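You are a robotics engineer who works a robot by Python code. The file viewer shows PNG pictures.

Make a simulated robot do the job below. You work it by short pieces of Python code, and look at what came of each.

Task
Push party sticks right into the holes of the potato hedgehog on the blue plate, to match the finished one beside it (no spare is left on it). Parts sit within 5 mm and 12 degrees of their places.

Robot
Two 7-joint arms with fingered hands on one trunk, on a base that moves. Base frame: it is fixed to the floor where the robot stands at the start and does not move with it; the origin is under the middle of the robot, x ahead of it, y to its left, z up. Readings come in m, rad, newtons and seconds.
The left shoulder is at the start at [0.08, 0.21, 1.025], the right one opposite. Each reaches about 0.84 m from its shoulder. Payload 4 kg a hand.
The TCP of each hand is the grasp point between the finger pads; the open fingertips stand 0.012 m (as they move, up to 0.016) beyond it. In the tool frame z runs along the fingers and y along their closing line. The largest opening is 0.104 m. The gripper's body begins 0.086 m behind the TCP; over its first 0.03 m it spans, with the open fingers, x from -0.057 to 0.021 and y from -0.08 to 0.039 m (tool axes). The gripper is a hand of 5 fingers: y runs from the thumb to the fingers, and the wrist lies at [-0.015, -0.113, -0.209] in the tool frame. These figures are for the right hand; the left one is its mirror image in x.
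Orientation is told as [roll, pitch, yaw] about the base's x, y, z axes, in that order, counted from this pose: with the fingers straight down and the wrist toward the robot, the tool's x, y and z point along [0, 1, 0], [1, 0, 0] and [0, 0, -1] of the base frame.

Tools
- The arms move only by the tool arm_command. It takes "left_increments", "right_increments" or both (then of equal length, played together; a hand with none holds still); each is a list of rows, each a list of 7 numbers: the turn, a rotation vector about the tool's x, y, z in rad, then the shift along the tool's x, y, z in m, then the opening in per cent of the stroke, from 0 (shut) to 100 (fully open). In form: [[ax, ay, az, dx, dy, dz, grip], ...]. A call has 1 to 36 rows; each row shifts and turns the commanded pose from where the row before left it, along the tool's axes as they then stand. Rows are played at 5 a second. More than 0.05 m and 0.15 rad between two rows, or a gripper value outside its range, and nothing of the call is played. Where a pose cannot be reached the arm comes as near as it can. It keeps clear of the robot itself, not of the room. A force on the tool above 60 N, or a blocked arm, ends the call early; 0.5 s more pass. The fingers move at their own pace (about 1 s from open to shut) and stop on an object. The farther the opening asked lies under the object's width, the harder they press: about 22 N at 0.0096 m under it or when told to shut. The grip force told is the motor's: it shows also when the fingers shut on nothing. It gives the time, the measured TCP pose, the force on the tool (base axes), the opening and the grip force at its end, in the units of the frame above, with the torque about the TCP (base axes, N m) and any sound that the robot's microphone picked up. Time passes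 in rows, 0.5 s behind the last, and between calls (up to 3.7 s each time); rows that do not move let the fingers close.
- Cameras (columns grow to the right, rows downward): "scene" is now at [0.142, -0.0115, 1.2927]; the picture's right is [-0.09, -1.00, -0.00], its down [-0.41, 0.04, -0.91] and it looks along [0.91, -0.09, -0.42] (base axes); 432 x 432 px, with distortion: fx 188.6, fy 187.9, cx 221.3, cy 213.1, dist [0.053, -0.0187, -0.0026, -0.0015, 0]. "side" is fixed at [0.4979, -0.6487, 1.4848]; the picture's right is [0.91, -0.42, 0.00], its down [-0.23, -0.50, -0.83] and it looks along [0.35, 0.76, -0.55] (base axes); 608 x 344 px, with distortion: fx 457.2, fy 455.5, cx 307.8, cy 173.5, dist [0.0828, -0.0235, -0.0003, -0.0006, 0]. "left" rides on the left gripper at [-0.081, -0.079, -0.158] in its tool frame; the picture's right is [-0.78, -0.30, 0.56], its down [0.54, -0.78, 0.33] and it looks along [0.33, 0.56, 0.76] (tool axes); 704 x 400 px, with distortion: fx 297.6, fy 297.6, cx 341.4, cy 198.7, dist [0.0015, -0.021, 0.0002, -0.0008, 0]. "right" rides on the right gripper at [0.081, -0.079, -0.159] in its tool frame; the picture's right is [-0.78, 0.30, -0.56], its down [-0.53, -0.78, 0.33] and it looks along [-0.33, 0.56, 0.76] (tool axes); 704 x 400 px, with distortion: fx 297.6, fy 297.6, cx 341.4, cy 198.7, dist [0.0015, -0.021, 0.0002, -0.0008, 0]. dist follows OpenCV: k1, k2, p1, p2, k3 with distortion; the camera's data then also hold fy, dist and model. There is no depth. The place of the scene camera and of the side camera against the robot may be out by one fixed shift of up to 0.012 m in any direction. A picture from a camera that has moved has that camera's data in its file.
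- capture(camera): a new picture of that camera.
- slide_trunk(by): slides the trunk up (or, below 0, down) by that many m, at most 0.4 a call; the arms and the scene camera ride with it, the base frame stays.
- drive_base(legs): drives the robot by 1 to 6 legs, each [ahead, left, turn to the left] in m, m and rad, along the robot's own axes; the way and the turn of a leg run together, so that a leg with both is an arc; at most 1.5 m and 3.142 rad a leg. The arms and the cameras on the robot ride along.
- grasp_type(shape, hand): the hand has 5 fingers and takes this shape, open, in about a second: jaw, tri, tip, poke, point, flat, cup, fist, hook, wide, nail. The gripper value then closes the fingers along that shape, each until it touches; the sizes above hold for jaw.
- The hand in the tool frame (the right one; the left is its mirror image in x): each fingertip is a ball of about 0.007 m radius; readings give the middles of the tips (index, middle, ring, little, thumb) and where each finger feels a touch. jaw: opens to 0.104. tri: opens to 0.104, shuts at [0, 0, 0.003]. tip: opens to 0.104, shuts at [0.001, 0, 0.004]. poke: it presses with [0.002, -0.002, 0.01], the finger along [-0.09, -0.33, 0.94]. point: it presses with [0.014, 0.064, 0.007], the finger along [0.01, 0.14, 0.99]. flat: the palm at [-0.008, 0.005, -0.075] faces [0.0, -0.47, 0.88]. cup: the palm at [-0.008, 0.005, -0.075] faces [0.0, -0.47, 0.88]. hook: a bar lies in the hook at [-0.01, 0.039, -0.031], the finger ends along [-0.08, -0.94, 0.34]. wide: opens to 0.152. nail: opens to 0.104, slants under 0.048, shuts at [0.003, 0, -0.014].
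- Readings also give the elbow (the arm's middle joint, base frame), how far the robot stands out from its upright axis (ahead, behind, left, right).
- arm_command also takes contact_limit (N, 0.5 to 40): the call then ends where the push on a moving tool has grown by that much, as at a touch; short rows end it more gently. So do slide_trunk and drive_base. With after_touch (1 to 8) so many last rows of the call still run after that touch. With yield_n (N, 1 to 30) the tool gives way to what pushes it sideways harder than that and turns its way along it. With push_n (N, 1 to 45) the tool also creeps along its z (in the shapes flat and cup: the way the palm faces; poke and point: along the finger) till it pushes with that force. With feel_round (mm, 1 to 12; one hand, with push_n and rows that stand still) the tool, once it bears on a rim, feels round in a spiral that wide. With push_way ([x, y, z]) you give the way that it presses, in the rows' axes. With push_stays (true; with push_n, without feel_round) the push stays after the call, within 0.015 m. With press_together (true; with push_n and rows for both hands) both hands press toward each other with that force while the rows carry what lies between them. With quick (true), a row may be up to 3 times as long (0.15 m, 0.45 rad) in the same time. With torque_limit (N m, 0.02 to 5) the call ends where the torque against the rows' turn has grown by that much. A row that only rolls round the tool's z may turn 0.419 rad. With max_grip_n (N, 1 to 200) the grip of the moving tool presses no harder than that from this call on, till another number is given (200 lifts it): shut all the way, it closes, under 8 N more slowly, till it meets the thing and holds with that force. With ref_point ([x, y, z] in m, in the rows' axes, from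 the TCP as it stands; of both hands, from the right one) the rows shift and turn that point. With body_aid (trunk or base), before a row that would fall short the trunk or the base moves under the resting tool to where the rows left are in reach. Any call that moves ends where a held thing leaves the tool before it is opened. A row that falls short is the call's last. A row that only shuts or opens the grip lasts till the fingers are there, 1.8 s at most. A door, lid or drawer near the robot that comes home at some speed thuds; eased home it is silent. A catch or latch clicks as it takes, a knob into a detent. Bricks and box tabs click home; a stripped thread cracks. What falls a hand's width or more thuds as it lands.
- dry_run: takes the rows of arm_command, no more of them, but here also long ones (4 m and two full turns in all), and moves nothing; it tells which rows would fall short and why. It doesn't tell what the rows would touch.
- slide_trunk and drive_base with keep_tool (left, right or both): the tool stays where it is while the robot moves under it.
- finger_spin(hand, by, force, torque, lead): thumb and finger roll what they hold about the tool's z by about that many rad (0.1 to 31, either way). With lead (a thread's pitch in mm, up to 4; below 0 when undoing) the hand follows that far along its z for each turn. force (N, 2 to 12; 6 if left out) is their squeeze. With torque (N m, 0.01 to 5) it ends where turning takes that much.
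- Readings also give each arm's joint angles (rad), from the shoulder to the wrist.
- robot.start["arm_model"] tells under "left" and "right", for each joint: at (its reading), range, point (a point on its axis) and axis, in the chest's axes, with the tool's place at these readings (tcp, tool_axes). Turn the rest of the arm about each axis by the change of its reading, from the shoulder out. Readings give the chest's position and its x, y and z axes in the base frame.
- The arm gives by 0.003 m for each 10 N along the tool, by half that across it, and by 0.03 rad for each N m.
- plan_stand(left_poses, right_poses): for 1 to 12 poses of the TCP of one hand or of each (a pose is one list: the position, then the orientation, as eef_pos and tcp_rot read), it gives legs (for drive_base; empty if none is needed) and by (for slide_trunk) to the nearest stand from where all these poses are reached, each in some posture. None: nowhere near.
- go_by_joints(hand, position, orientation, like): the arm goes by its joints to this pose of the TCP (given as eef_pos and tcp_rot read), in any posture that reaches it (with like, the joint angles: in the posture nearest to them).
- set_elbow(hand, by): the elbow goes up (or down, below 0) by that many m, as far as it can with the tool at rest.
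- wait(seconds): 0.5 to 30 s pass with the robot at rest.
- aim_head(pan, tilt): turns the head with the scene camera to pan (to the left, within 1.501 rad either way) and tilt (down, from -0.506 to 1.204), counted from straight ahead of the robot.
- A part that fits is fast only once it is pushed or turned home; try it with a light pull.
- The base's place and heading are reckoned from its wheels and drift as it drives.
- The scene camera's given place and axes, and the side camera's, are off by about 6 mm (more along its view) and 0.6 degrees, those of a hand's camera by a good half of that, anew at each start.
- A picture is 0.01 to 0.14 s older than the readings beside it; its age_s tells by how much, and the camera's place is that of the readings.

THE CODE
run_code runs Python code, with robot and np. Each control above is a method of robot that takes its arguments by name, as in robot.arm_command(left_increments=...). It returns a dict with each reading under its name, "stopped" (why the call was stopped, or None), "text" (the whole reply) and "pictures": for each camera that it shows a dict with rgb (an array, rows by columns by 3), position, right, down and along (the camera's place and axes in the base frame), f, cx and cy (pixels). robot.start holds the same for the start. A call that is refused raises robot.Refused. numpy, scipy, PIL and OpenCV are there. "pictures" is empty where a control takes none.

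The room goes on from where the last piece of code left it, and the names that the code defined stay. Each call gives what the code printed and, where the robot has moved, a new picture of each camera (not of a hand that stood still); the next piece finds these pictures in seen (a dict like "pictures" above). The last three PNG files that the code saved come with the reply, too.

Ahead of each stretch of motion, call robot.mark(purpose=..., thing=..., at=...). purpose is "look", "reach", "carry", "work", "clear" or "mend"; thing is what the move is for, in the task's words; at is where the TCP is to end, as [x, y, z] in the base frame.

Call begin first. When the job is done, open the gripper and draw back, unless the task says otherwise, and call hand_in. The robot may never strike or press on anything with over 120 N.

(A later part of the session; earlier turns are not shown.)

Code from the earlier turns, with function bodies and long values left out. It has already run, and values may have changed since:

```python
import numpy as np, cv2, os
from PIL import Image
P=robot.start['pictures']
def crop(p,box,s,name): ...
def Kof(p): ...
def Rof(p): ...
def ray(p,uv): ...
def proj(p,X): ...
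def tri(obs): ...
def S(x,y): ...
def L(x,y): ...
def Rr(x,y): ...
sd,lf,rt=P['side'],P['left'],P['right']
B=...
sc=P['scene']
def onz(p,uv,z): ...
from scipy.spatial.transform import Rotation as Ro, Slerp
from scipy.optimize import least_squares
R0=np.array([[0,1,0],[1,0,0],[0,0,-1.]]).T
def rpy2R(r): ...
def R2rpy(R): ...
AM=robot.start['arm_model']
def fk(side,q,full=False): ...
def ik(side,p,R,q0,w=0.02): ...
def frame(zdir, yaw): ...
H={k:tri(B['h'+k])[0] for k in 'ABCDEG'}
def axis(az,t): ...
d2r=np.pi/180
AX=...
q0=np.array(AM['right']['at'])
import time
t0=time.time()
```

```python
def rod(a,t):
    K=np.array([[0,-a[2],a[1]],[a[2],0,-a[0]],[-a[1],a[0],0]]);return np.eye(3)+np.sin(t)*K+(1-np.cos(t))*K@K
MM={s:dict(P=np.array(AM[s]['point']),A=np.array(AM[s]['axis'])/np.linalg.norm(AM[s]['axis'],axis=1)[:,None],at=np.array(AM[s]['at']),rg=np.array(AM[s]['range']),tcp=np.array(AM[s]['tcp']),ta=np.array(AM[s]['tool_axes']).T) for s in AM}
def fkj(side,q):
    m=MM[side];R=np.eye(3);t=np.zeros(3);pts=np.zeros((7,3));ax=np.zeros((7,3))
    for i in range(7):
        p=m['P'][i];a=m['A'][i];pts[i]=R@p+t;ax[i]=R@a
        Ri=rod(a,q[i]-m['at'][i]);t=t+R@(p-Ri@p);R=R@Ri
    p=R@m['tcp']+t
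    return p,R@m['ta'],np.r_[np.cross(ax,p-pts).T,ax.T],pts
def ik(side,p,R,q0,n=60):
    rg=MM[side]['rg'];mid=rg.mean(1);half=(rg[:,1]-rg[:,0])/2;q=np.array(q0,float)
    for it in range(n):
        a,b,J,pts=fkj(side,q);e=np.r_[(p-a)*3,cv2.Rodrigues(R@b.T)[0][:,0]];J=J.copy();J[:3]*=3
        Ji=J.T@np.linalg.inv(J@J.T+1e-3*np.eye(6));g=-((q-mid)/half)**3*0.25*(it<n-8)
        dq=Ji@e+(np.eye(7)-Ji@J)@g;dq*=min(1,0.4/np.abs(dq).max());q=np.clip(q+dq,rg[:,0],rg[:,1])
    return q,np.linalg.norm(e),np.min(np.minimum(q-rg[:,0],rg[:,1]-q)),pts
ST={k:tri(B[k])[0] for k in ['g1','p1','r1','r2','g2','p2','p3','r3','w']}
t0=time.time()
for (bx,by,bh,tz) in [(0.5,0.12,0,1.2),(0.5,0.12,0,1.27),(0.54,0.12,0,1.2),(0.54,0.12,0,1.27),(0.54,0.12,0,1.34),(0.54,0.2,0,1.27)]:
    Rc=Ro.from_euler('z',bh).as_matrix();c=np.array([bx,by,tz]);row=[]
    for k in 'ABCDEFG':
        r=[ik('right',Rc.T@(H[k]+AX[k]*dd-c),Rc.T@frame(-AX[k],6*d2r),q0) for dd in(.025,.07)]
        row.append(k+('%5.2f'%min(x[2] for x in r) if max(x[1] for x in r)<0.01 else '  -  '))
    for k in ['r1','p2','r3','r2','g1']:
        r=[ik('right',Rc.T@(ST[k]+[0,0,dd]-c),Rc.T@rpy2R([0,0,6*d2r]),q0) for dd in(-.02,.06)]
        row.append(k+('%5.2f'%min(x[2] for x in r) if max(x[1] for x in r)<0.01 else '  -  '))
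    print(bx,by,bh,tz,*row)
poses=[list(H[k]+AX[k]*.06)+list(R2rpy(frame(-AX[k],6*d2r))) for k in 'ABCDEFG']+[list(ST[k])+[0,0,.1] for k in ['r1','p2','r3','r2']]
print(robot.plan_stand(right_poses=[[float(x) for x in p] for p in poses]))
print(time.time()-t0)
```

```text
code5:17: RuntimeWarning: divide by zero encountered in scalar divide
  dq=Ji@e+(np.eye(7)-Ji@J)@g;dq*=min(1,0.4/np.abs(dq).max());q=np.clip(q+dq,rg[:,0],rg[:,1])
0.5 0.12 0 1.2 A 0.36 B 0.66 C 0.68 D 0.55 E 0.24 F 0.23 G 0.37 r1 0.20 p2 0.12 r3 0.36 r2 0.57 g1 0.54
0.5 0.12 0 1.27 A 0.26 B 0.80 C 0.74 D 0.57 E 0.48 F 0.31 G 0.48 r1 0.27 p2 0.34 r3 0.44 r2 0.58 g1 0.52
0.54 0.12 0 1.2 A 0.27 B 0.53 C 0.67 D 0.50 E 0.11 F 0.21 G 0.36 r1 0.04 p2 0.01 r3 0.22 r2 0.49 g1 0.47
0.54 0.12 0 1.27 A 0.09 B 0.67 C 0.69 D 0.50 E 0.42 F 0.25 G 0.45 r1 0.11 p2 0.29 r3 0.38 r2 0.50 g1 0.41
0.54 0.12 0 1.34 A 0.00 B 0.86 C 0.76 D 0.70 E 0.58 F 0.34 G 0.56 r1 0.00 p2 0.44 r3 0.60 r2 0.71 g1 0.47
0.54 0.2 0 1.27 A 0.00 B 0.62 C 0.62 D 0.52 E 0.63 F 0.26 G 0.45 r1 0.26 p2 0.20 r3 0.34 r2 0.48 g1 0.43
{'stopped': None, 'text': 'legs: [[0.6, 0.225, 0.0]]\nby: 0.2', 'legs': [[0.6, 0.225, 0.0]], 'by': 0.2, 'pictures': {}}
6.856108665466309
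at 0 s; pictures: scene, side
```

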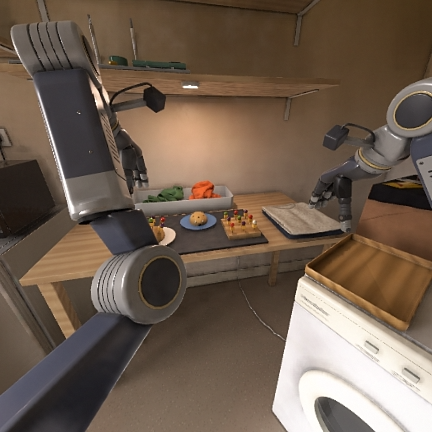

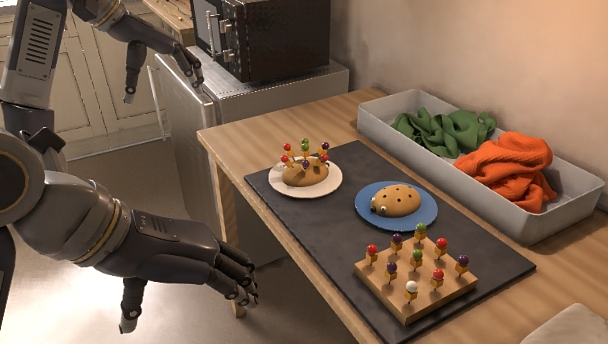

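```python
SPH=np.array([[0,-.06,0,.01],[0,-.05,-.04,.014],[.006,.059,0,.01],[-.028,.06,0,.01],[-.043,.057,-.019,.01],[0,.055,-.04,.02],[-.035,.05,-.05,.02],[-.017,0,-.095,.042],[-.015,-.07,-.15,.045],[-.015,-.113,-.209,.05],[-.015,-.155,-.265,.055],[.086,-.087,-.17,.035]])
def sph(side,p,R):
    s=SPH[:,:3].copy()
    if side=='left': s[:,0]*=-1
    return s@R.T+p,SPH[:,3]
RS=np.vstack([sph('right',H[k]+AX[k]*dd,frame(-AX[k],6*d2r))[0] for k in 'ABCDEFG' for dd in (.025,.08)]);RR=np.tile(SPH[:,3],14)
Rl=rpy2R(robot.start['left_tcp_rot']);pl=np.array(robot.start['left_eef_pos'])
CL_R=Rof(lf)@Rl; CL_p=Rl.T@(lf['position']-pl)
Rr_=rpy2R(robot.start['right_tcp_rot']);pr=np.array(robot.start['right_eef_pos'])
CR_R=Rof(rt)@Rr_; CR_p=Rr_.T@(rt['position']-pr)
print(CL_p,CR_p)
def vcam(side,p,R):
    cR,cp=(CL_R,CL_p) if side=='left' else (CR_R,CR_p)
    M=cR@R.T;d=dict(lf);d.update(position=p+R@cp,right=M[0],down=M[1],along=M[2]);return d
ql0=np.array(AM['left']['at']);c=np.array([.5,.12,1.275]);res=[]
rng=np.random.default_rng(0)
pot=np.array([1.025,.021,.89]);mod=np.array([.888,.216,.91])
for i in range(40000):
    p=np.array([rng.uniform(.9,1.1),rng.uniform(.2,.4),rng.uniform(.98,1.1)]);rp=[rng.uniform(-.9,.3),rng.uniform(-.9,.3),rng.uniform(-1.5,0)]
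    R=rpy2R(rp);cp=p+R@CL_p;v=CL_R@R.T@(pot-cp)
    if v[2]<=0: continue
    u=341+297*v[0]/v[2];w=199+297*v[1]/v[2]
    if not(420<u<620 and 70<w<260): continue
    s,r=sph('left',p,R)
    if (s[:,2]-r).min()<.985: continue
    cl=(np.linalg.norm(s[:,None]-RS[None],axis=2)-r[:,None]-RR[None]).min()
    if cl<.05: continue
    dv=cp-pot;D=np.linalg.norm(dv);el=np.arcsin(dv[2]/D)/d2r;az=np.arctan2(dv[1],dv[0])/d2r
    if el>36: continue
    v=CL_R@R.T@(mod-cp)
    res.append((D,el,az,cl,u,w,341+297*v[0]/v[2],199+297*v[1]/v[2],*p,*rp))
res.sort();print(len(res))
n=0
for r in res[:150]:
    q,e,m,pts=ik('left',np.array(r[8:11])-c,rpy2R(r[11:14]),ql0)
    if e<.01 and m>.15:
        print(np.round(r,2),round(m,2),np.round(pts[3]+c,2),np.round(pts[5]+c,2));n+=1
        if n>25: break
```

```text
[-0.0823 -0.0777 -0.1591] [ 0.0814 -0.0779 -0.1587]
1376
[  0.43  35.85 105.23   0.05 562.12 151.65 909.37 313.62   1.09   0.28   1.04   0.01  -0.53  -0.99] 0.52 [0.73 0.38 1.02] [0.98 0.46 1.17]
[  0.44  31.16  97.43   0.06 534.21 255.3  889.71 450.89   1.1    0.26   1.04  -0.42  -0.75  -0.89] 0.41 [0.77 0.38 1.05] [1.04 0.48 1.1 ]
[  0.44  30.42 108.99   0.05 588.65 164.6  908.57 316.71   1.07   0.3    1.04  -0.01  -0.69  -0.89] 0.56 [0.69 0.37 1.  ] [0.94 0.49 1.13]
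[  0.44  32.18  99.45   0.06 548.42 256.41 949.98 437.9    1.09   0.26   1.06  -0.23  -0.81  -1.04] 0.44 [0.76 0.38 1.04] [1.03 0.48 1.12]
[  0.44  35.22 100.4    0.06 507.18 140.12 771.   245.26   1.09   0.29   1.03  -0.08  -0.43  -1.09] 0.41 [0.76 0.4  1.05] [1.03 0.47 1.17]
[  0.45  35.9  108.44   0.06 554.88  86.48 748.74 243.03   1.05   0.33   1.02  -0.05  -0.33  -0.77] 0.4 [0.72 0.38 1.01] [0.95 0.47 1.18]
[  0.45  34.88 104.13   0.07 587.7  188.65 902.18 390.61   1.09   0.3    1.05  -0.17  -0.6   -0.8 ] 0.52 [0.73 0.38 1.02] [0.98 0.49 1.15]
[  0.45  35.85  89.21   0.05 465.12 207.58 667.21 365.66   1.1    0.26   1.02  -0.58  -0.39  -0.94] 0.21 [0.82 0.36 1.11] [1.1  0.47 1.13]
[  0.45  34.94  92.94   0.06 495.32 259.42 750.06 461.75   1.1    0.26   1.04  -0.59  -0.59  -0.84] 0.32 [0.79 0.37 1.07] [1.07 0.48 1.12]
[  0.45  34.74 104.8    0.06 545.42 198.89 751.86 388.43   1.07   0.3    1.04  -0.33  -0.54  -0.71] 0.47 [0.72 0.38 1.02] [0.97 0.49 1.14]
[  0.46  30.79 114.95   0.05 618.71 139.17 814.57 309.76   1.03   0.34   1.04  -0.05  -0.62  -0.64] 0.56 [0.66 0.35 0.99] [0.88 0.49 1.14]
[  0.46  31.32 100.84   0.06 506.52 107.9  806.16  90.23   1.1    0.3    1.05   0.28  -0.46  -1.4 ] 0.47 [0.75 0.43 1.05] [1.02 0.48 1.18]
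[  0.46  31.35 106.3    0.07 602.32 207.82 912.84 404.36   1.07   0.31   1.05  -0.22  -0.72  -0.73] 0.54 [0.71 0.38 1.01] [0.95 0.5  1.12]
[  0.46  32.61 111.27   0.06 599.73 170.13 763.23 364.87   1.04   0.33   1.03  -0.27  -0.54  -0.52] 0.52 [0.68 0.35 0.99] [0.9  0.49 1.14]
[  0.46  33.99 108.26   0.07 611.82  94.09 997.8  191.19   1.08   0.33   1.07   0.26  -0.55  -1.04] 0.56 [0.71 0.4  1.01] [0.94 0.48 1.19]
[  0.46  27.13  97.25   0.05 506.79 187.58 792.89 175.95   1.09   0.28   1.04   0.15  -0.72  -1.49] 0.32 [0.77 0.42 1.06] [1.06 0.5  1.12]
[  0.46  31.93 103.95   0.08 579.78 196.62 840.63 384.62   1.08   0.32   1.03  -0.31  -0.61  -0.69] 0.5 [0.72 0.38 1.02] [0.97 0.51 1.13]
[  0.46  31.18 105.83   0.07 610.29 239.19 959.95 460.97   1.08   0.31   1.06  -0.26  -0.8   -0.73] 0.54 [0.71 0.37 1.01] [0.96 0.51 1.12]
[  0.46  35.86 103.42   0.05 486.96 106.1  718.86 172.46   1.07   0.3    1.04   0.08  -0.33  -1.19] 0.39 [0.75 0.43 1.05] [1.01 0.47 1.2 ]
[  0.46  32.92  99.3    0.05 557.81 214.49 954.55 270.48   1.09   0.27   1.09   0.17  -0.75  -1.41] 0.42 [0.77 0.41 1.06] [1.04 0.49 1.16]
[   0.46   35.99  104.6     0.07  594.67  156.04 1012.28  263.99    1.09    0.29    1.09    0.2    -0.62   -1.17] 0.54 [0.74 0.41 1.03] [0.98 0.48 1.2 ]
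[  0.46  34.41  99.82   0.1  613.51 152.95 897.83 360.68   1.1    0.34   1.03  -0.27  -0.45  -0.65] 0.48 [0.75 0.38 1.03] [0.99 0.51 1.15]
[  0.46  31.54 110.12   0.07 612.45 147.82 833.48 320.61   1.05   0.34   1.03  -0.15  -0.58  -0.64] 0.53 [0.69 0.37 1.  ] [0.91 0.5  1.14]
[  0.46  31.97 112.92   0.06 616.26 211.51 887.85 408.25   1.04   0.31   1.07  -0.07  -0.78  -0.77] 0.57 [0.68 0.36 0.99] [0.9  0.49 1.14]
[  0.46  35.16 107.18   0.06 579.53 152.17 918.37 263.08   1.07   0.3    1.08   0.18  -0.6   -1.11] 0.53 [0.72 0.41 1.02] [0.96 0.48 1.19]
[   0.46   31.67  101.79    0.06  586.01  251.42 1021.05  383.83    1.09    0.28    1.09    0.04   -0.88   -1.22] 0.45 [0.75 0.4  1.04] [1.01 0.5  1.14]
at 0 s; pictures: none, as the robot has not moved
```

```python
n=0
for r in res:
    if not(430<r[6]<640 and 60<r[7]<340): continue
    q,e,m,pts=ik('left',np.array(r[8:11])-c,rpy2R(r[11:14]),ql0)
    if e<.01 and m>.15:
        print(np.round(r,2),round(m,2),np.round(pts[3]+c,2),np.round(pts[5]+c,2));n+=1
        if n>12: break
```

```text
[  0.49  35.22 119.13   0.05 568.44 178.64 522.02 321.46   0.94   0.35   1.01  -0.59  -0.18  -0.02] 0.34 [0.62 0.32 0.98] [0.8  0.48 1.15]
[  0.49  32.81 116.3    0.05 570.22 152.91 617.1  306.65   0.98   0.36   1.02  -0.37  -0.4   -0.35] 0.38 [0.65 0.35 0.98] [0.85 0.51 1.15]
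[  0.49  34.58  85.69   0.1  445.83 165.27 581.42 292.99   1.09   0.32   1.01  -0.67  -0.19  -0.93] 0.19 [0.85 0.39 1.17] [1.12 0.52 1.14]
[  0.5   34.48 119.4    0.06 552.49  72.25 568.62 220.44   0.94   0.38   1.01  -0.25  -0.18  -0.37] 0.18 [0.65 0.35 0.99] [0.83 0.49 1.19]
[  0.5   34.41  95.19   0.08 445.67  88.78 636.16 122.3    1.09   0.34   1.03  -0.05  -0.23  -1.29] 0.19 [0.8  0.42 1.1 ] [1.07 0.5  1.21]
[  0.5   32.73 125.42   0.07 592.38  91.5  564.84 234.03   0.91   0.38   1.01  -0.28  -0.27  -0.17] 0.31 [0.6  0.32 0.98] [0.76 0.48 1.17]
[  0.5   34.31 111.25   0.07 555.93 181.75 560.49 335.71   0.98   0.36   1.01  -0.61  -0.2   -0.18] 0.28 [0.67 0.36 0.99] [0.86 0.52 1.15]
[  0.5   35.47  94.     0.05 420.29 136.74 599.87 152.13   1.08   0.31   1.05  -0.03  -0.3   -1.49] 0.16 [0.81 0.43 1.12] [1.09 0.49 1.22]
[  0.5   35.79  98.24   0.07 443.08  73.09 637.97  82.84   1.09   0.34   1.06   0.13  -0.19  -1.37] 0.28 [0.78 0.46 1.1 ] [1.05 0.49 1.24]
[  0.51  33.13 112.02   0.07 527.07  95.68 577.34 230.69   0.97   0.38   1.01  -0.37  -0.19  -0.48] 0.18 [0.68 0.38 1.  ] [0.88 0.53 1.17]
[  0.51  31.49 104.02   0.05 465.92  96.24 622.12 153.8    1.04   0.36   1.03  -0.05  -0.33  -1.09] 0.31 [0.73 0.46 1.05] [0.99 0.53 1.19]
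[  0.51  31.08 103.35   0.06 492.46 163.27 628.28 268.92   1.04   0.35   1.03  -0.37  -0.45  -0.82] 0.32 [0.72 0.43 1.03] [0.98 0.55 1.15]
[  0.51  23.22 130.68   0.05 593.88 210.51 599.89 321.19   0.91   0.35   1.04  -0.21  -0.89  -0.38] 0.22 [0.63 0.21 1.  ] [0.72 0.49 1.08]
at 0 s; pictures: none, as the robot has not moved
```

```python
def los(cp):
    out=[]
    for k in 'ABCDEFG':
        s,r=sph('right',H[k]+AX[k]*.05,frame(-AX[k],6*d2r));s=s[7:];r=r[7:]
        d=cp-H[k];d/=np.linalg.norm(d)
        out.append((np.linalg.norm(np.cross(s-H[k],d),axis=1)-r).min())
    return np.round(out,3)
for p,rp in [((.98,.36,1.02),(-.37,-.4,-.35)),((1.04,.35,1.03),(-.37,-.45,-.82)),((1.04,.36,1.03),(-.05,-.33,-1.09)),((1.07,.3,1.04),(-.33,-.54,-.71)),((1.07,.33,1.02),(-.42,-.42,-.85))]:
    p=np.array(p);R=rpy2R(rp);v=vcam('left',p,R);s,r=sph('left',p,R)
    print(p,rp,v['position'],los(v['position']),proj(v,[pot,mod]).round().ravel(),(s[:,2]-r).min().round(3),ik('left',p-c,R,ql0)[1:3])
```

```text
[0.98 0.36 1.02] (-0.37, -0.4, -0.35) [0.841  0.3903 1.1538] [0.084 0.104 0.102 0.089 0.023 0.012 0.102] [570. 152. 612. 303.] 0.987 (np.float64(6.916653802134305e-16), np.float64(0.3843265365301789))
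[1.04 0.35 1.03] (-0.37, -0.45, -0.82) [0.9253 0.4447 1.1566] [ 0.093  0.103  0.102  0.09   0.033 -0.013  0.1  ] [493. 164. 622. 269.] 0.994 (np.float64(8.326672684688674e-16), np.float64(0.31432156093024544))
[1.04 0.36 1.03] (-0.05, -0.33, -1.09) [0.9157 0.4377 1.1591] [ 0.092  0.103  0.102  0.09   0.03  -0.016  0.1  ] [466.  99. 615. 160.] 1.001 (np.float64(6.004449063730082e-16), np.float64(0.3197826500613008))
[1.07 0.3  1.04] (-0.33, -0.54, -0.71) [0.9332 0.3829 1.152 ] [ 0.09   0.104  0.103  0.086  0.023 -0.031  0.099] [551. 200. 713. 370.] 0.999 (np.float64(9.566618574882216e-16), np.float64(0.47051276145079))
[1.07 0.33 1.02] (-0.42, -0.42, -0.85) [0.9673 0.4313 1.1516] [ 0.095  0.103  0.103  0.09   0.035 -0.006  0.098] [495. 168. 651. 284.] 0.986 (np.float64(6.004449063730082e-16), np.float64(0.27623804155394294))
at 0 s; pictures: none, as the robot has not moved
```

```python
last=dict(robot.start)
def upd(r,show=True):
    global last
    last={**last,**r}
    if show:
        print('t',r.get('time'),'stopped',r.get('stopped'))
        for s in ('right',):
            print(s,np.array(last[s+'_eef_pos']),np.array(last[s+'_tcp_rot']),'F',last[s+'_force'],'T',last[s+'_ft_torque'],'w',last[s+'_width'],'gf',last[s+'_finger_force'])
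    return r
def pose(side='right'): return np.array(last[side+'_eef_pos'],float),rpy2R(last[side+'_tcp_rot'])
def torows(p,R,seq):
    rows=[]
    for p2,R2,g in seq:
        rows.append([float(x) for x in np.r_[Ro.from_matrix(R.T@R2).as_rotvec(),R.T@(p2-p),g]]);p,R=p2,R2
    return rows
def line(p,R,p2,R2,g0,g1=None,v=.03,w=.11,nmin=2):
    g1=g0 if g1 is None else g1
    rv=Ro.from_matrix(R.T@R2).as_rotvec()
    n=max(nmin,int(np.ceil(1.35*max(np.linalg.norm(p2-p)/v,np.linalg.norm(rv)/w))))
    t=np.arange(1,n+1)/n;s=.3*t+.7*(3*t*t-2*t**3)
    return [(p+(p2-p)*a,R@Ro.from_rotvec(rv*a).as_matrix(),g0+(g1-g0)*a) for a in s]
robot.mark(purpose='reach',thing='party sticks',at=[0.514,-0.292,1.094])
r=upd(robot.slide_trunk(by=0.25,keep_tool='both'));print(r['text'])
p,R=pose('left');tgt=np.array([1.01-.5,.36-.12,1.03]);Rt=rpy2R([-.4,-.42,-.5])
rows=torows(p,R,line(p,R,tgt,Rt,100))
print(robot.dry_run(left_increments=rows)['text'])
```

```text
t 4.2 stopped None
right [ 0.5128 -0.2922  1.0937] [ 0.002  0.002 -0.002] F [0.8, -0.6, -0.3] T [-0.02, -0.01, 0.02] w 0.1035 gf 0.0
time: 4.2
left_eef_pos: [0.5767, 0.1431, 1.1471]
left_tcp_rot: [0.003, 0.002, -0.001]
left_force: [-0.2, -0.2, 0.5]
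left_ft_torque: [0.03, 0.02, 0.0]
left_width: 0.1037
left_finger_force: 0.0
left_shape: jaw
left_fingertips: [[-0.0057, 0.0581, 0.0025], [0.011, 0.0589, 0.0041], [0.0285, 0.059, 0.0005], [0.0437, 0.0568, -0.0187], [-0.0008, -0.059, 0.0016]]
left_joint angles: [-0.593, 1.133, 0.656, 1.588, -0.634, -1.785, -0.34]
left_elbow: [0.2943, 0.0506, 1.1323]
right_eef_pos: [0.5128, -0.2922, 1.0937]
right_tcp_rot: [0.002, 0.002, -0.002]
right_force: [0.8, -0.6, -0.3]
right_ft_torque: [-0.02, -0.01, 0.02]
right_width: 0.1035
right_finger_force: 0.0
right_shape: jaw
right_fingertips: [[0.0064, 0.0575, 0.0035], [-0.0106, 0.0589, 0.0042], [-0.028, 0.0589, 0.0002], [-0.0429, 0.0569, -0.0189], [-0.0002, -0.0593, 0.0015]]
right_joint angles: [0.979, 1.018, -0.916, 1.834, 0.785, -1.665, 0.365]
right_elbow: [0.2059, -0.4281, 1.1061]
trunk travel left (down, up): [-0.65, 0.19]
robot x, y, heading: [0.0012, 0.0007, -0.0]
stands out: [0.652, 0.27, 0.298, 0.501]
chest position: [0.0031, -0.0015, 1.2741]
chest axes: [[1.0, 0.0, -0.0027], [0.0, 1.0, 0.001], [0.0027, -0.001, 1.0]]
head pan, tilt: [-0.094, 0.426]
every row is in reach
left fingertips at the last pose, as now bent (base frame): [[0.551, 0.21, 1.055], [0.562, 0.221, 1.049], [0.572, 0.235, 1.047], [0.576, 0.257, 1.056], [0.461, 0.265, 1.006]]
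at 4 s; pictures: scene, side
```

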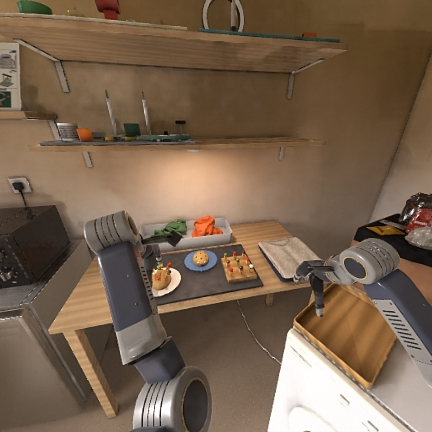

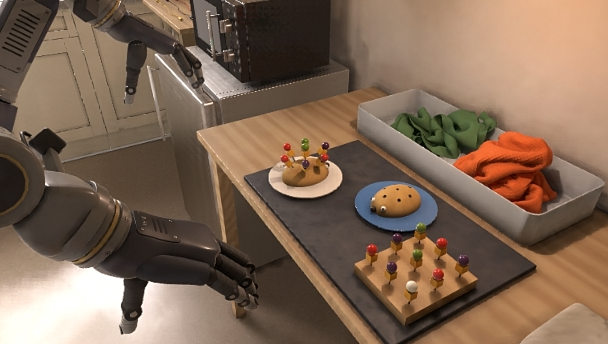

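```python
sc2=seen['scene']
print('lamp',tri([(sc,(190,86)),(sc2,(193,150))]),'corner',tri([(sc,(339,82)),(sc2,(327,142))]))
robot.mark(purpose='clear',thing='shelf',at=[float(x) for x in tgt])
r=upd(robot.arm_command(left_increments=rows));print(r['text'])
```

```text
lamp (array([1.0993, 0.0302, 1.4405]), [2.5, 2.5]) corner (array([ 1.1267, -0.6409,  1.4651]), [3.8, 3.8])
t 7.6 stopped None
right [ 0.5153 -0.2914  1.0936] [ 0.002  0.002 -0.002] F [0.5, -0.7, -0.8] T [0.01, 0.02, 0.0] w 0.1035 gf 0.1
time: 7.6
left_eef_pos: [0.5087, 0.2391, 1.0316]
left_tcp_rot: [-0.404, -0.423, -0.492]
left_force: [0.2, 0.5, 0.6]
left_ft_torque: [0.0, -0.03, 0.0]
left_width: 0.1037
left_finger_force: 0.0
left_shape: jaw
left_fingertips: [[-0.0057, 0.0581, 0.0025], [0.011, 0.0589, 0.0041], [0.0285, 0.059, 0.0005], [0.0437, 0.0568, -0.0187], [-0.0008, -0.059, 0.0016]]
left_joint angles: [-0.178, 0.747, 1.131, 1.599, 0.529, -2.012, -1.007]
left_elbow: [0.2707, 0.1547, 1.0491]
right_eef_pos: [0.5153, -0.2914, 1.0936]
right_tcp_rot: [0.002, 0.002, -0.002]
right_force: [0.5, -0.7, -0.8]
right_ft_torque: [0.01, 0.02, 0.0]
right_width: 0.1035
right_finger_force: 0.1
right_shape: jaw
right_fingertips: [[0.0064, 0.0575, 0.0035], [-0.0106, 0.0589, 0.0042], [-0.028, 0.0589, 0.0002], [-0.0429, 0.0569, -0.0189], [-0.0002, -0.0593, 0.0015]]
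right_joint angles: [0.979, 1.018, -0.916, 1.833, 0.785, -1.665, 0.365]
right_elbow: [0.2059, -0.4281, 1.1061]
left joints allow a turn about the tool's z of: [2.443, -4.363]
trunk travel left (down, up): [-0.65, 0.19]
robot x, y, heading: [0.0012, 0.0007, -0.0]
stands out: [0.59, 0.27, 0.47, 0.5]
chest position: [0.0033, 0.0002, 1.2741]
chest axes: [[1.0, 0.0, -0.0026], [0.0, 1.0, 0.0005], [0.0026, -0.0005, 1.0]]
head pan, tilt: [-0.094, 0.426]
at 8 s; pictures: scene, left, side
```

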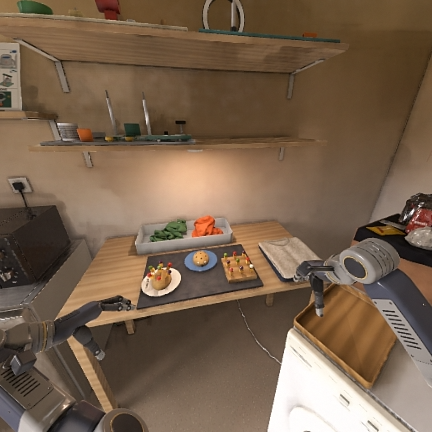

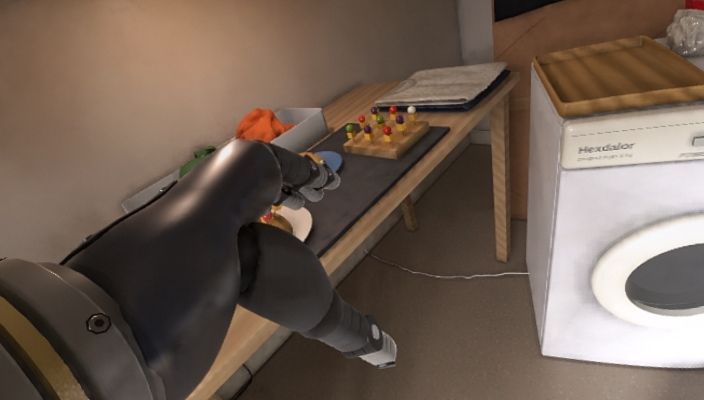

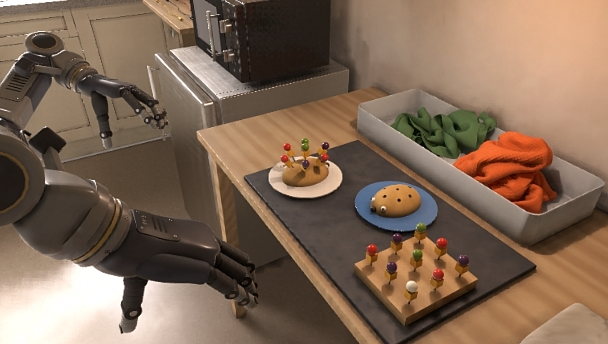

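```python
robot.mark(purpose='reach',thing='party sticks',at=[1.015,-0.171,1.094])
r=upd(robot.drive_base(legs=[[0.5,0.12,0.0]]));print(r['text'])
r=upd(robot.aim_head(pan=-0.35,tilt=1.0),False)
```

```text
t 11.2 stopped None
right [ 1.02   -0.174   1.0958] [ 0.002  0.002 -0.003] F [0.7, 0.5, 0.2] T [0.05, 0.02, -0.01] w 0.1035 gf 0.2
time: 11.2
left_eef_pos: [1.0155, 0.3579, 1.0338]
left_tcp_rot: [-0.402, -0.424, -0.505]
left_force: [1.2, 1.3, -0.3]
left_ft_torque: [-0.01, 0.04, 0.0]
left_width: 0.1037
left_finger_force: 0.1
left_shape: jaw
left_fingertips: [[-0.0057, 0.0581, 0.0025], [0.011, 0.0589, 0.0041], [0.0285, 0.059, 0.0005], [0.0437, 0.0568, -0.0187], [-0.0008, -0.059, 0.0016]]
left_joint angles: [-0.173, 0.75, 1.124, 1.593, 0.527, -2.019, -1.009]
left_elbow: [0.7805, 0.2757, 1.0522]
right_eef_pos: [1.02, -0.174, 1.0958]
right_tcp_rot: [0.002, 0.002, -0.003]
right_force: [0.7, 0.5, 0.2]
right_ft_torque: [0.05, 0.02, -0.01]
right_width: 0.1035
right_finger_force: 0.2
right_shape: jaw
right_fingertips: [[0.0064, 0.0575, 0.0035], [-0.0106, 0.0589, 0.0042], [-0.028, 0.0589, 0.0002], [-0.0429, 0.0569, -0.0189], [-0.0002, -0.0593, 0.0015]]
right_joint angles: [0.979, 1.018, -0.916, 1.834, 0.785, -1.667, 0.367]
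right_elbow: [0.7096, -0.3077, 1.1041]
trunk travel left (down, up): [-0.65, 0.19]
robot x, y, heading: [0.5101, 0.1211, -0.004]
stands out: [0.589, 0.27, 0.47, 0.501]
chest position: [0.5096, 0.1195, 1.2764]
chest axes: [[1.0, -0.0031, -0.0014], [0.0031, 1.0, 0.0006], [0.0014, -0.0006, 1.0]]
head pan, tilt: [-0.094, 0.426]
at 13 s; pictures: scene, right, left, side
```

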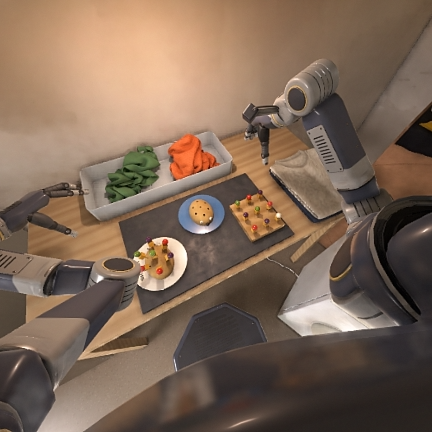

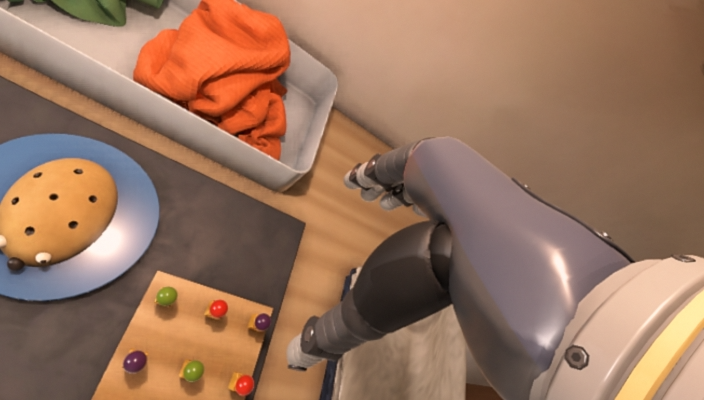

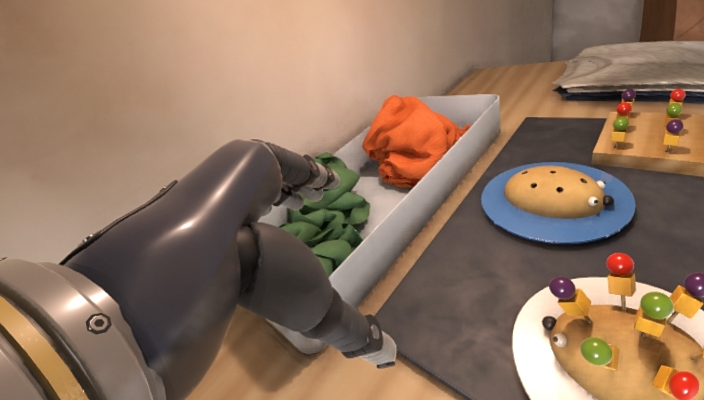

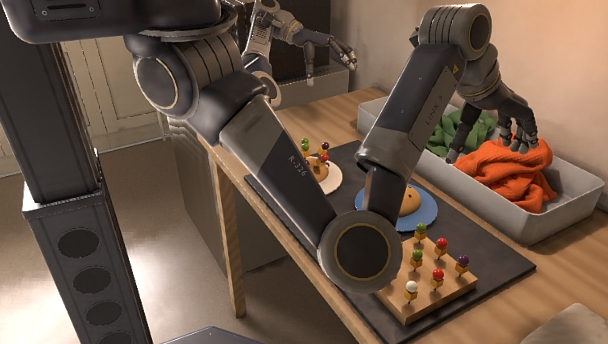

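```python
V1={k:dict(v) for k,v in seen.items()}
print(robot.capture(camera='left').keys())
def cap(c,n=1):
    ps=[robot.capture(camera=c)['pictures'][c] for i in range(n)]
    p=dict(ps[-1]);p['rgb']=np.clip(np.mean([x['rgb'].astype(float) for x in ps],0)+.5,0,255).astype(np.uint8)
    if n>1: print(c,'pos sd',np.std([x['position'] for x in ps],0),'img sd',np.std([x['rgb'].astype(float) for x in ps],0).mean())
    return p
for k in ('left','right','scene'): V1[k]=cap(k,4)
crop(V1['left'],(520,240,704,400),7,'a.png')
crop(V1['left'],(490,80,704,230),6,'b.png')
crop(V1['right'],(0,140,300,400),4,'c.png')
```

```text
dict_keys(['stopped', 'text', 'taken', 'pictures'])
left pos sd [0. 0. 0.] img sd 4.442747318138776
right pos sd [0. 0. 0.] img sd 5.8425789166319895
scene pos sd [0. 0. 0.] img sd 0.6024175352579821
at 13 s; pictures: a.png, b.png, c.png
```

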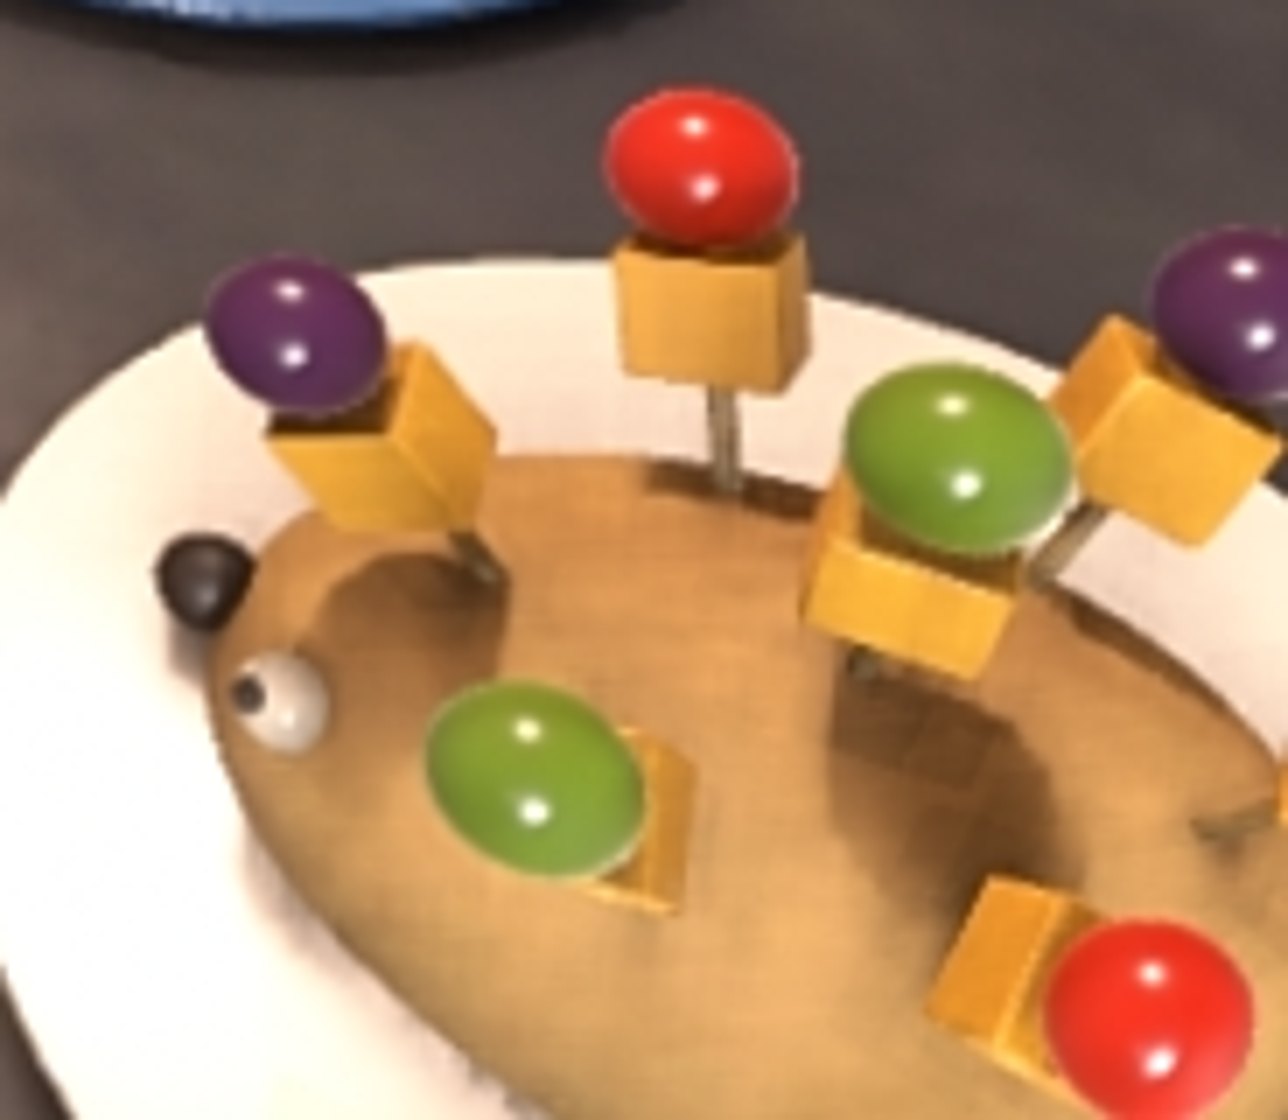

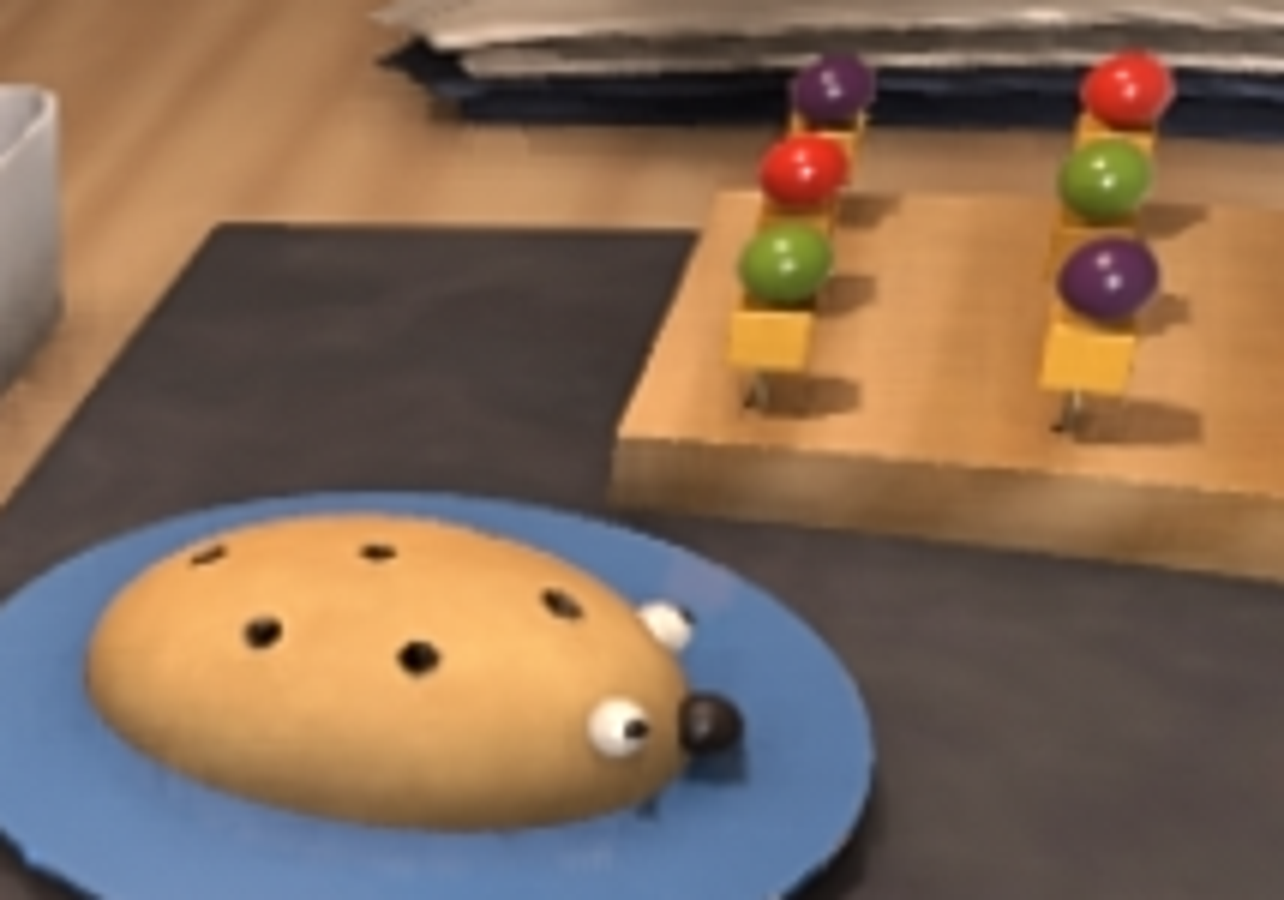

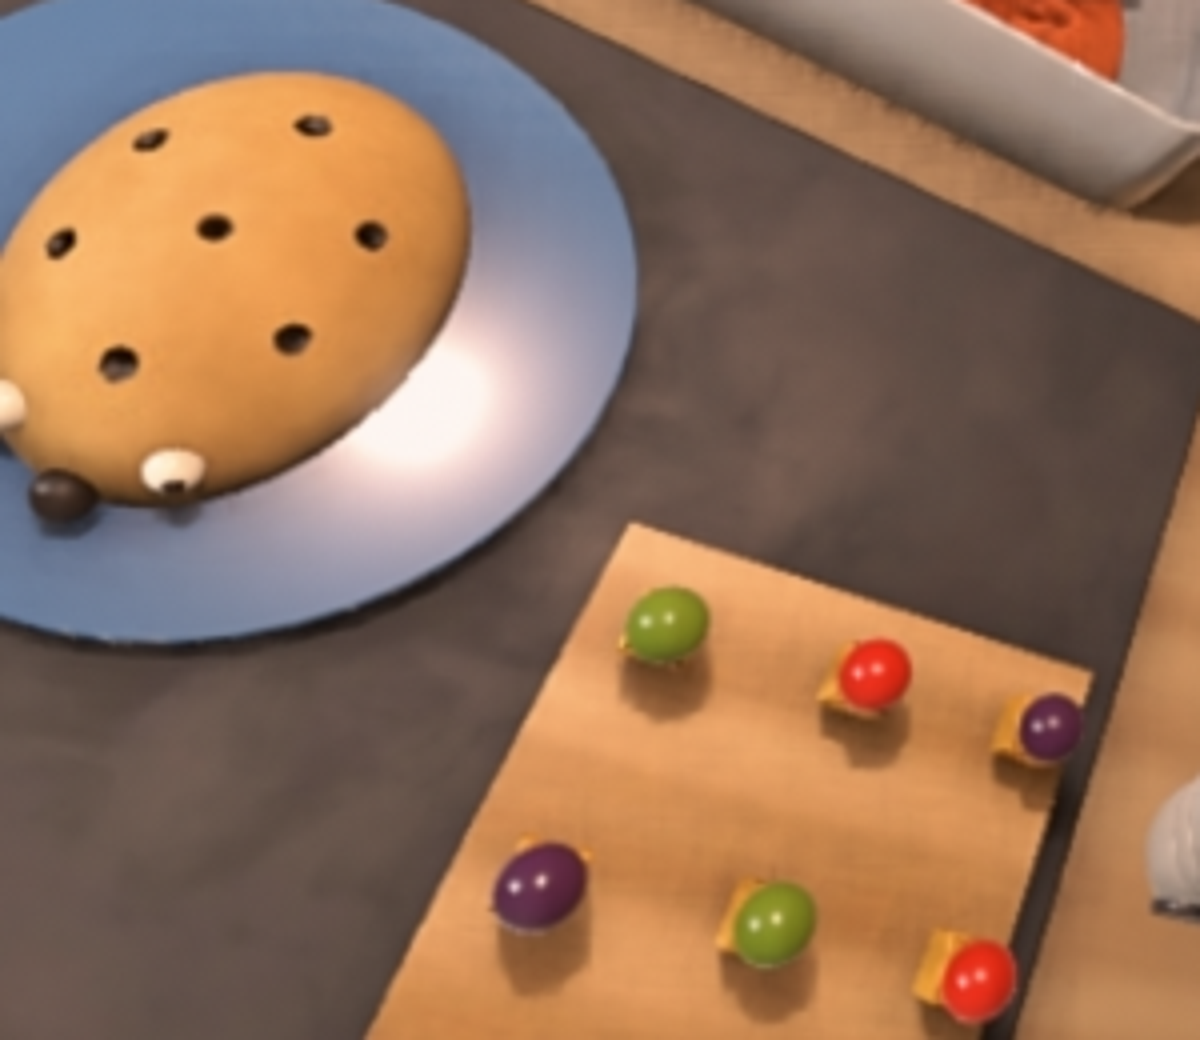

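```python
from scipy.ndimage import map_coordinates, gaussian_filter1d
def projd(p,D):
    D=np.asarray(D,float);sh=D.shape[:-1];Xc=D.reshape(-1,3)@Rof(p).T
    x=Xc[:,0]/Xc[:,2];y=Xc[:,1]/Xc[:,2];k1,k2,p1,p2,k3=p['dist'];r2=x*x+y*y;g=1+k1*r2+k2*r2*r2+k3*r2**3
    u=p['f']*(x*g+2*p1*x*y+p2*(r2+2*x*x))+p['cx'];v=p['fy']*(y*g+p1*(r2+2*y*y)+2*p2*x*y)+p['cy']
    return np.stack([u,v],-1).reshape(sh+(2,))
def samp(p,uv,order=1):
    im=p['rgb'].astype(float)
    return np.stack([map_coordinates(im[...,i],[uv[...,1],uv[...,0]],order=order,mode='nearest') for i in range(3)],-1)
def basis(p,d):
    e1=Rof(p)[0]-d*(Rof(p)[0]@d);e1/=np.linalg.norm(e1);return e1,np.cross(d,e1)
def ballscore(c,col):
    r,g,b=c[...,0]+8,c[...,1]+8,c[...,2]+8
    return np.stack([np.log(r/g)*2,np.log(b/g)*1.2,np.log(r+g+b)*.5],-1)
def fitball(p,uv,dist,rad=.009,ret=False):
    d=ray(p,uv)[1];a=rad/dist;th=np.linspace(0,2*np.pi,72,endpoint=False)
    for it in range(4):
        e1,e2=basis(p,d);span=[.4,.3,.22,.2][it];rr=a*np.linspace(1-span,1+span,41)
        D=d+rr[None,:,None]*(np.cos(th)[:,None,None]*e1+np.sin(th)[:,None,None]*e2)
        uvs=projd(p,D);C=samp(p,uvs,3);C=gaussian_filter1d(C,2.,axis=1,mode='nearest')
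        G=np.linalg.norm(np.gradient(np.sqrt(np.clip(C,0,None)+10),axis=1),axis=2);i=G.argmax(1);ok=(i>1)&(i<39)
        ok&=(uvs[:,20,0]>1)&(uvs[:,20,0]<p['rgb'].shape[1]-2)&(uvs[:,20,1]>1)&(uvs[:,20,1]<p['rgb'].shape[0]-2)
        Q=(rr[i][:,None]*np.c_[np.cos(th),np.sin(th)])[ok]*p['f']
        s=least_squares(lambda x:np.linalg.norm(Q-x[:2],axis=1)-x[2],[0,0,a*p['f']],loss='cauchy',f_scale=.25)
        d0=d;d=d+(s.x[0]*e1+s.x[1]*e2)/p['f'];d/=np.linalg.norm(d);a=s.x[2]/p['f']
    return projd(p,d),a,float(np.median(np.abs(s.fun)))
def fithole(p,uv,rp=5):
    uv=np.array(uv,float)
    for it in range(3):
        g=np.arange(-rp*1.5,rp*1.5+.01,.25);X,Y=np.meshgrid(g,g);C=samp(p,np.stack([X+uv[0],Y+uv[1]],-1),1)[...,0]
        r=np.hypot(X,Y);ring=(r>rp)&(r<rp*1.4);bg=np.percentile(C[ring],60);lo=np.percentile(C[r<rp],3)
        w=np.clip((bg*.88-C)/((bg*.88-lo)*.6),0,1)*(r<rp)
        uv=uv+[(w*X).sum()/w.sum(),(w*Y).sum()/w.sum()]
    return uv,np.sqrt(w.sum()/16/np.pi)
def show(p,box,s,name,pts=(),circ=(),lines=()):
    x0,y0,x1,y1=[int(v) for v in box]
    im=np.array(Image.fromarray(p['rgb']).crop((x0,y0,x1,y1)).resize(((x1-x0)*s,(y1-y0)*s),Image.BICUBIC))
    T=lambda q:(int(round((q[0]-x0+.5)*s-.5)),int(round((q[1]-y0+.5)*s-.5)))
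    for q in pts: cv2.drawMarker(im,T(q),(0,255,255),cv2.MARKER_CROSS,9,1)
    for uv,a in circ:
        d=ray(p,uv)[1];e1,e2=basis(p,d);th=np.linspace(0,2*np.pi,40)
        for q in projd(p,d+a*(np.cos(th)[:,None]*e1+np.sin(th)[:,None]*e2)): cv2.circle(im,T(q),1,(0,255,255),-1)
    for a,b in lines: cv2.line(im,T(a),T(b),(0,255,255),1)
    if name: Image.fromarray(im).save(name)
    return im
def U(x0,y0,s): return lambda x,y:(x0+(x+.5)/s-.5,y0+(y+.5)/s-.5)
La,Lb,Rc_=U(520,240,7),U(490,80,6),U(0,140,4)
views={'s0':sd,'l0':lf,'r0':rt,'l1':V1['left'],'r1':V1['right']}
raw={}
for k,o in B.items():
    if k=='cornerFL':continue
    for p_,uv in o: raw[(k,{id(sd):'s0',id(lf):'l0',id(rt):'r0'}[id(p_)])]=uv
raw[('hF','l0')]=L(381,258);raw[('mR3','s0')]=S(185,133)
raw.update({('mP1','l1'):La(296,335),('mR1','l1'):La(701,168),('mG1','l1'):La(958,457),('mG2','l1'):La(536,778),('mP2','l1'):La(1255,312),('mR3','l1'):La(1148,1025),
('g1','l1'):Lb(786,263),('r2','l1'):Lb(804,171),('p3','l1'):Lb(833,90),('p1','l1'):Lb(1108,278),('g2','l1'):Lb(1106,180),('r3','l1'):Lb(1127,89),
('hG','l1'):Lb(208,555),('hD','l1'):Lb(377,552),('hA','l1'):Lb(561,603),('hF','l1'):Lb(263,632),('hE','l1'):Lb(418,657),('nose','l1'):Lb(711,722),('eyeR','l1'):Lb(618,728),
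('g1','r1'):Rc_(667,625),('r2','r1'):Rc_(874,674),('p3','r1'):Rc_(1051,727),('p1','r1'):Rc_(540,886),('g2','r1'):Rc_(775,924),('r3','r1'):Rc_(978,980),
('hF','r1'):Rc_(150,139),('hG','r1'):Rc_(313,125),('hE','r1'):Rc_(61,242),('hD','r1'):Rc_(214,227),('hC','r1'):Rc_(371,235),('hA','r1'):Rc_(118,362),('hB','r1'):Rc_(292,339),('nose','r1'):Rc_(62,495),('eyeL','r1'):Rc_(173,472)})
X0={k:tri(o)[0] for k,o in B.items() if k!='cornerFL'};X0['hF']=H['F'];X0['mR3']=np.array([.855,.253,.914])
OBS={};ANG={}
for (k,v),uv in raw.items():
    p_=views[v];D=np.linalg.norm(X0[k]-p_['position'])
    if k[0]=='h':
        q,r_=fithole(p_,uv,6 if v=='r1' else 4.5 if v=='l1' else 3);OBS[k,v]=q;print(k,v,(q-uv).round(2),round(r_,2))
    elif k in('nose','eyeL','eyeR'): OBS[k,v]=np.array(uv)
    else:
        q,a,e=fitball(p_,uv,D,.0095);OBS[k,v]=q;ANG[k,v]=a;print(k,v,(q-uv).round(2),round(a*D*1000,2),round(e,2))
def showv(v,box,s,name): show(views[v],box,s,name,[q for (k,w),q in OBS.items() if w==v],[(OBS[k,w],a) for (k,w),a in ANG.items() if w==v])
showv('l1',(490,80,704,400),4,'a.png');showv('r1',(0,140,300,400),4,'b.png');showv('s0',(250,120,500,330),5,'c.png')
```

```text
g1 s0 [0.65 0.53] 8.4 0.17
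g1 l0 [0.2  0.71] 10.57 0.18
g1 r0 [-1.2   1.16] 9.07 0.18
p1 s0 [ 0.14 -0.11] 9.06 0.18
p1 l0 [0.43 0.96] 9.83 0.29
p1 r0 [-0.55  0.89] 9.59 0.27
r1 s0 [-0.55  0.76] 9.18 0.26
r1 l0 [0.13 0.81] 10.25 0.23
r1 r0 [-0.49  0.45] 8.79 0.25
r2 s0 [-0.56  1.06] 10.17 0.28
r2 r0 [-0.41 -0.18] 9.34 0.14
g2 s0 [0.16 0.6 ] 8.56 0.18
g2 r0 [-0.25  0.09] 9.27 0.32
p2 s0 [0.07 0.31] 8.6 0.19
p2 l0 [0.05 0.15] 9.1 0.14
p2 r0 [-0.21  0.48] 8.76 0.26
p3 s0 [0.07 0.78] 8.49 0.13
p3 r0 [-0.11  0.68] 8.09 0.1
r3 s0 [0.17 0.72] 9.04 0.15
r3 r0 [-0.22  0.28] 9.08 0.21
w s0 [-0.04  0.4 ] 9.83 0.06
w r0 [0.32 0.13] 10.03 0.15
hA s0 [-0.17  0.2 ] 1.64
hA l0 [ 0.12 -0.02] 1.97
hB s0 [-0.01  0.26] 1.72
hB l0 [ 0.16 -0.09] 1.67
hC s0 [0.01 0.12] 1.61
hC l0 [ 0.1  -2.76] 2.27
hD s0 [-0.13  0.16] 1.26
hD l0 [-0.15  0.27] 1.5
hE s0 [-1.58 -2.8 ] 2.29
hE l0 [ 0.14 -0.05] 1.73
hG s0 [ 1.4  -3.06] 1.96
hG l0 [-2.49 -2.62] 1.92
mR1 s0 [-0.39  0.2 ] 9.52 0.2
mR1 l0 [-0.23  1.5 ] 10.0 0.32
mP1 s0 [0.07 0.33] 8.54 0.14
mP1 l0 [0.84 0.06] 7.61 0.19
mP2 s0 [-0.07  0.26] 8.96 0.2
mP2 l0 [-0.09  0.25] 9.05 0.11
mG1 s0 [-0.06  0.17] 9.35 0.23
mG1 l0 [ 0.03 -0.24] 9.37 0.2
mG2 s0 [0.12 0.46] 8.76 0.14
mG2 l0 [0.78 0.39] 6.96 0.24
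mR2 s0 [0.05 0.49] 8.29 0.07
mR2 l0 [0.26 0.04] 8.95 0.28
hF l0 [-0.49 -0.23] 1.5
mR3 s0 [0.33 0.81] 8.25 0.16
mP1 l1 [0.11 0.4 ] 9.1 0.17
mR1 l1 [ 0.01 -0.58] 9.21 0.19
mG1 l1 [0.3  0.44] 9.44 0.13
mG2 l1 [-0.42 -0.07] 9.01 0.09
mP2 l1 [-3.24  3.04] 8.16 0.33
mR3 l1 [ 0.73 -0.1 ] 9.02 0.09
g1 l1 [-0.35  1.2 ] 9.58 0.35
r2 l1 [-0.18 -0.52] 9.17 0.16
p3 l1 [-0.26  0.66] 9.97 0.18
p1 l1 [-0.02  0.06] 9.01 0.09
g2 l1 [ 0.31 -0.44] 9.89 0.37
r3 l1 [0.14 0.27] 10.03 0.13
hG l1 [-1.16 -3.4 ] 3.58
hD l1 [0.07 0.05] 2.04
hA l1 [-0.01  0.27] 2.67
hF l1 [-0.08  0.19] 2.8
hE l1 [0.  0.2] 3.11
g1 r1 [ 0.08 -0.07] 9.26 0.09
r2 r1 [ 0.38 -0.02] 9.1 0.08
p3 r1 [-0.09 -0.12] 8.93 0.08
p1 r1 [ 0.29 -0.04] 8.86 0.07
g2 r1 [-0.08  0.09] 9.45 0.08
r3 r1 [0.49 0.45] 9.59 0.13
hF r1 [0.16 0.37] 3.35
hG r1 [-0.09  0.28] 3.55
hE r1 [0.01 0.32] 3.65
hD r1 [0.1  0.16] 3.82
hC r1 [-0.07  0.1 ] 3.83
hA r1 [0.13 0.22] 4.57
hB r1 [-0.05 -0.12] 4.27
at 13 s; pictures: a.png, b.png, c.png
```

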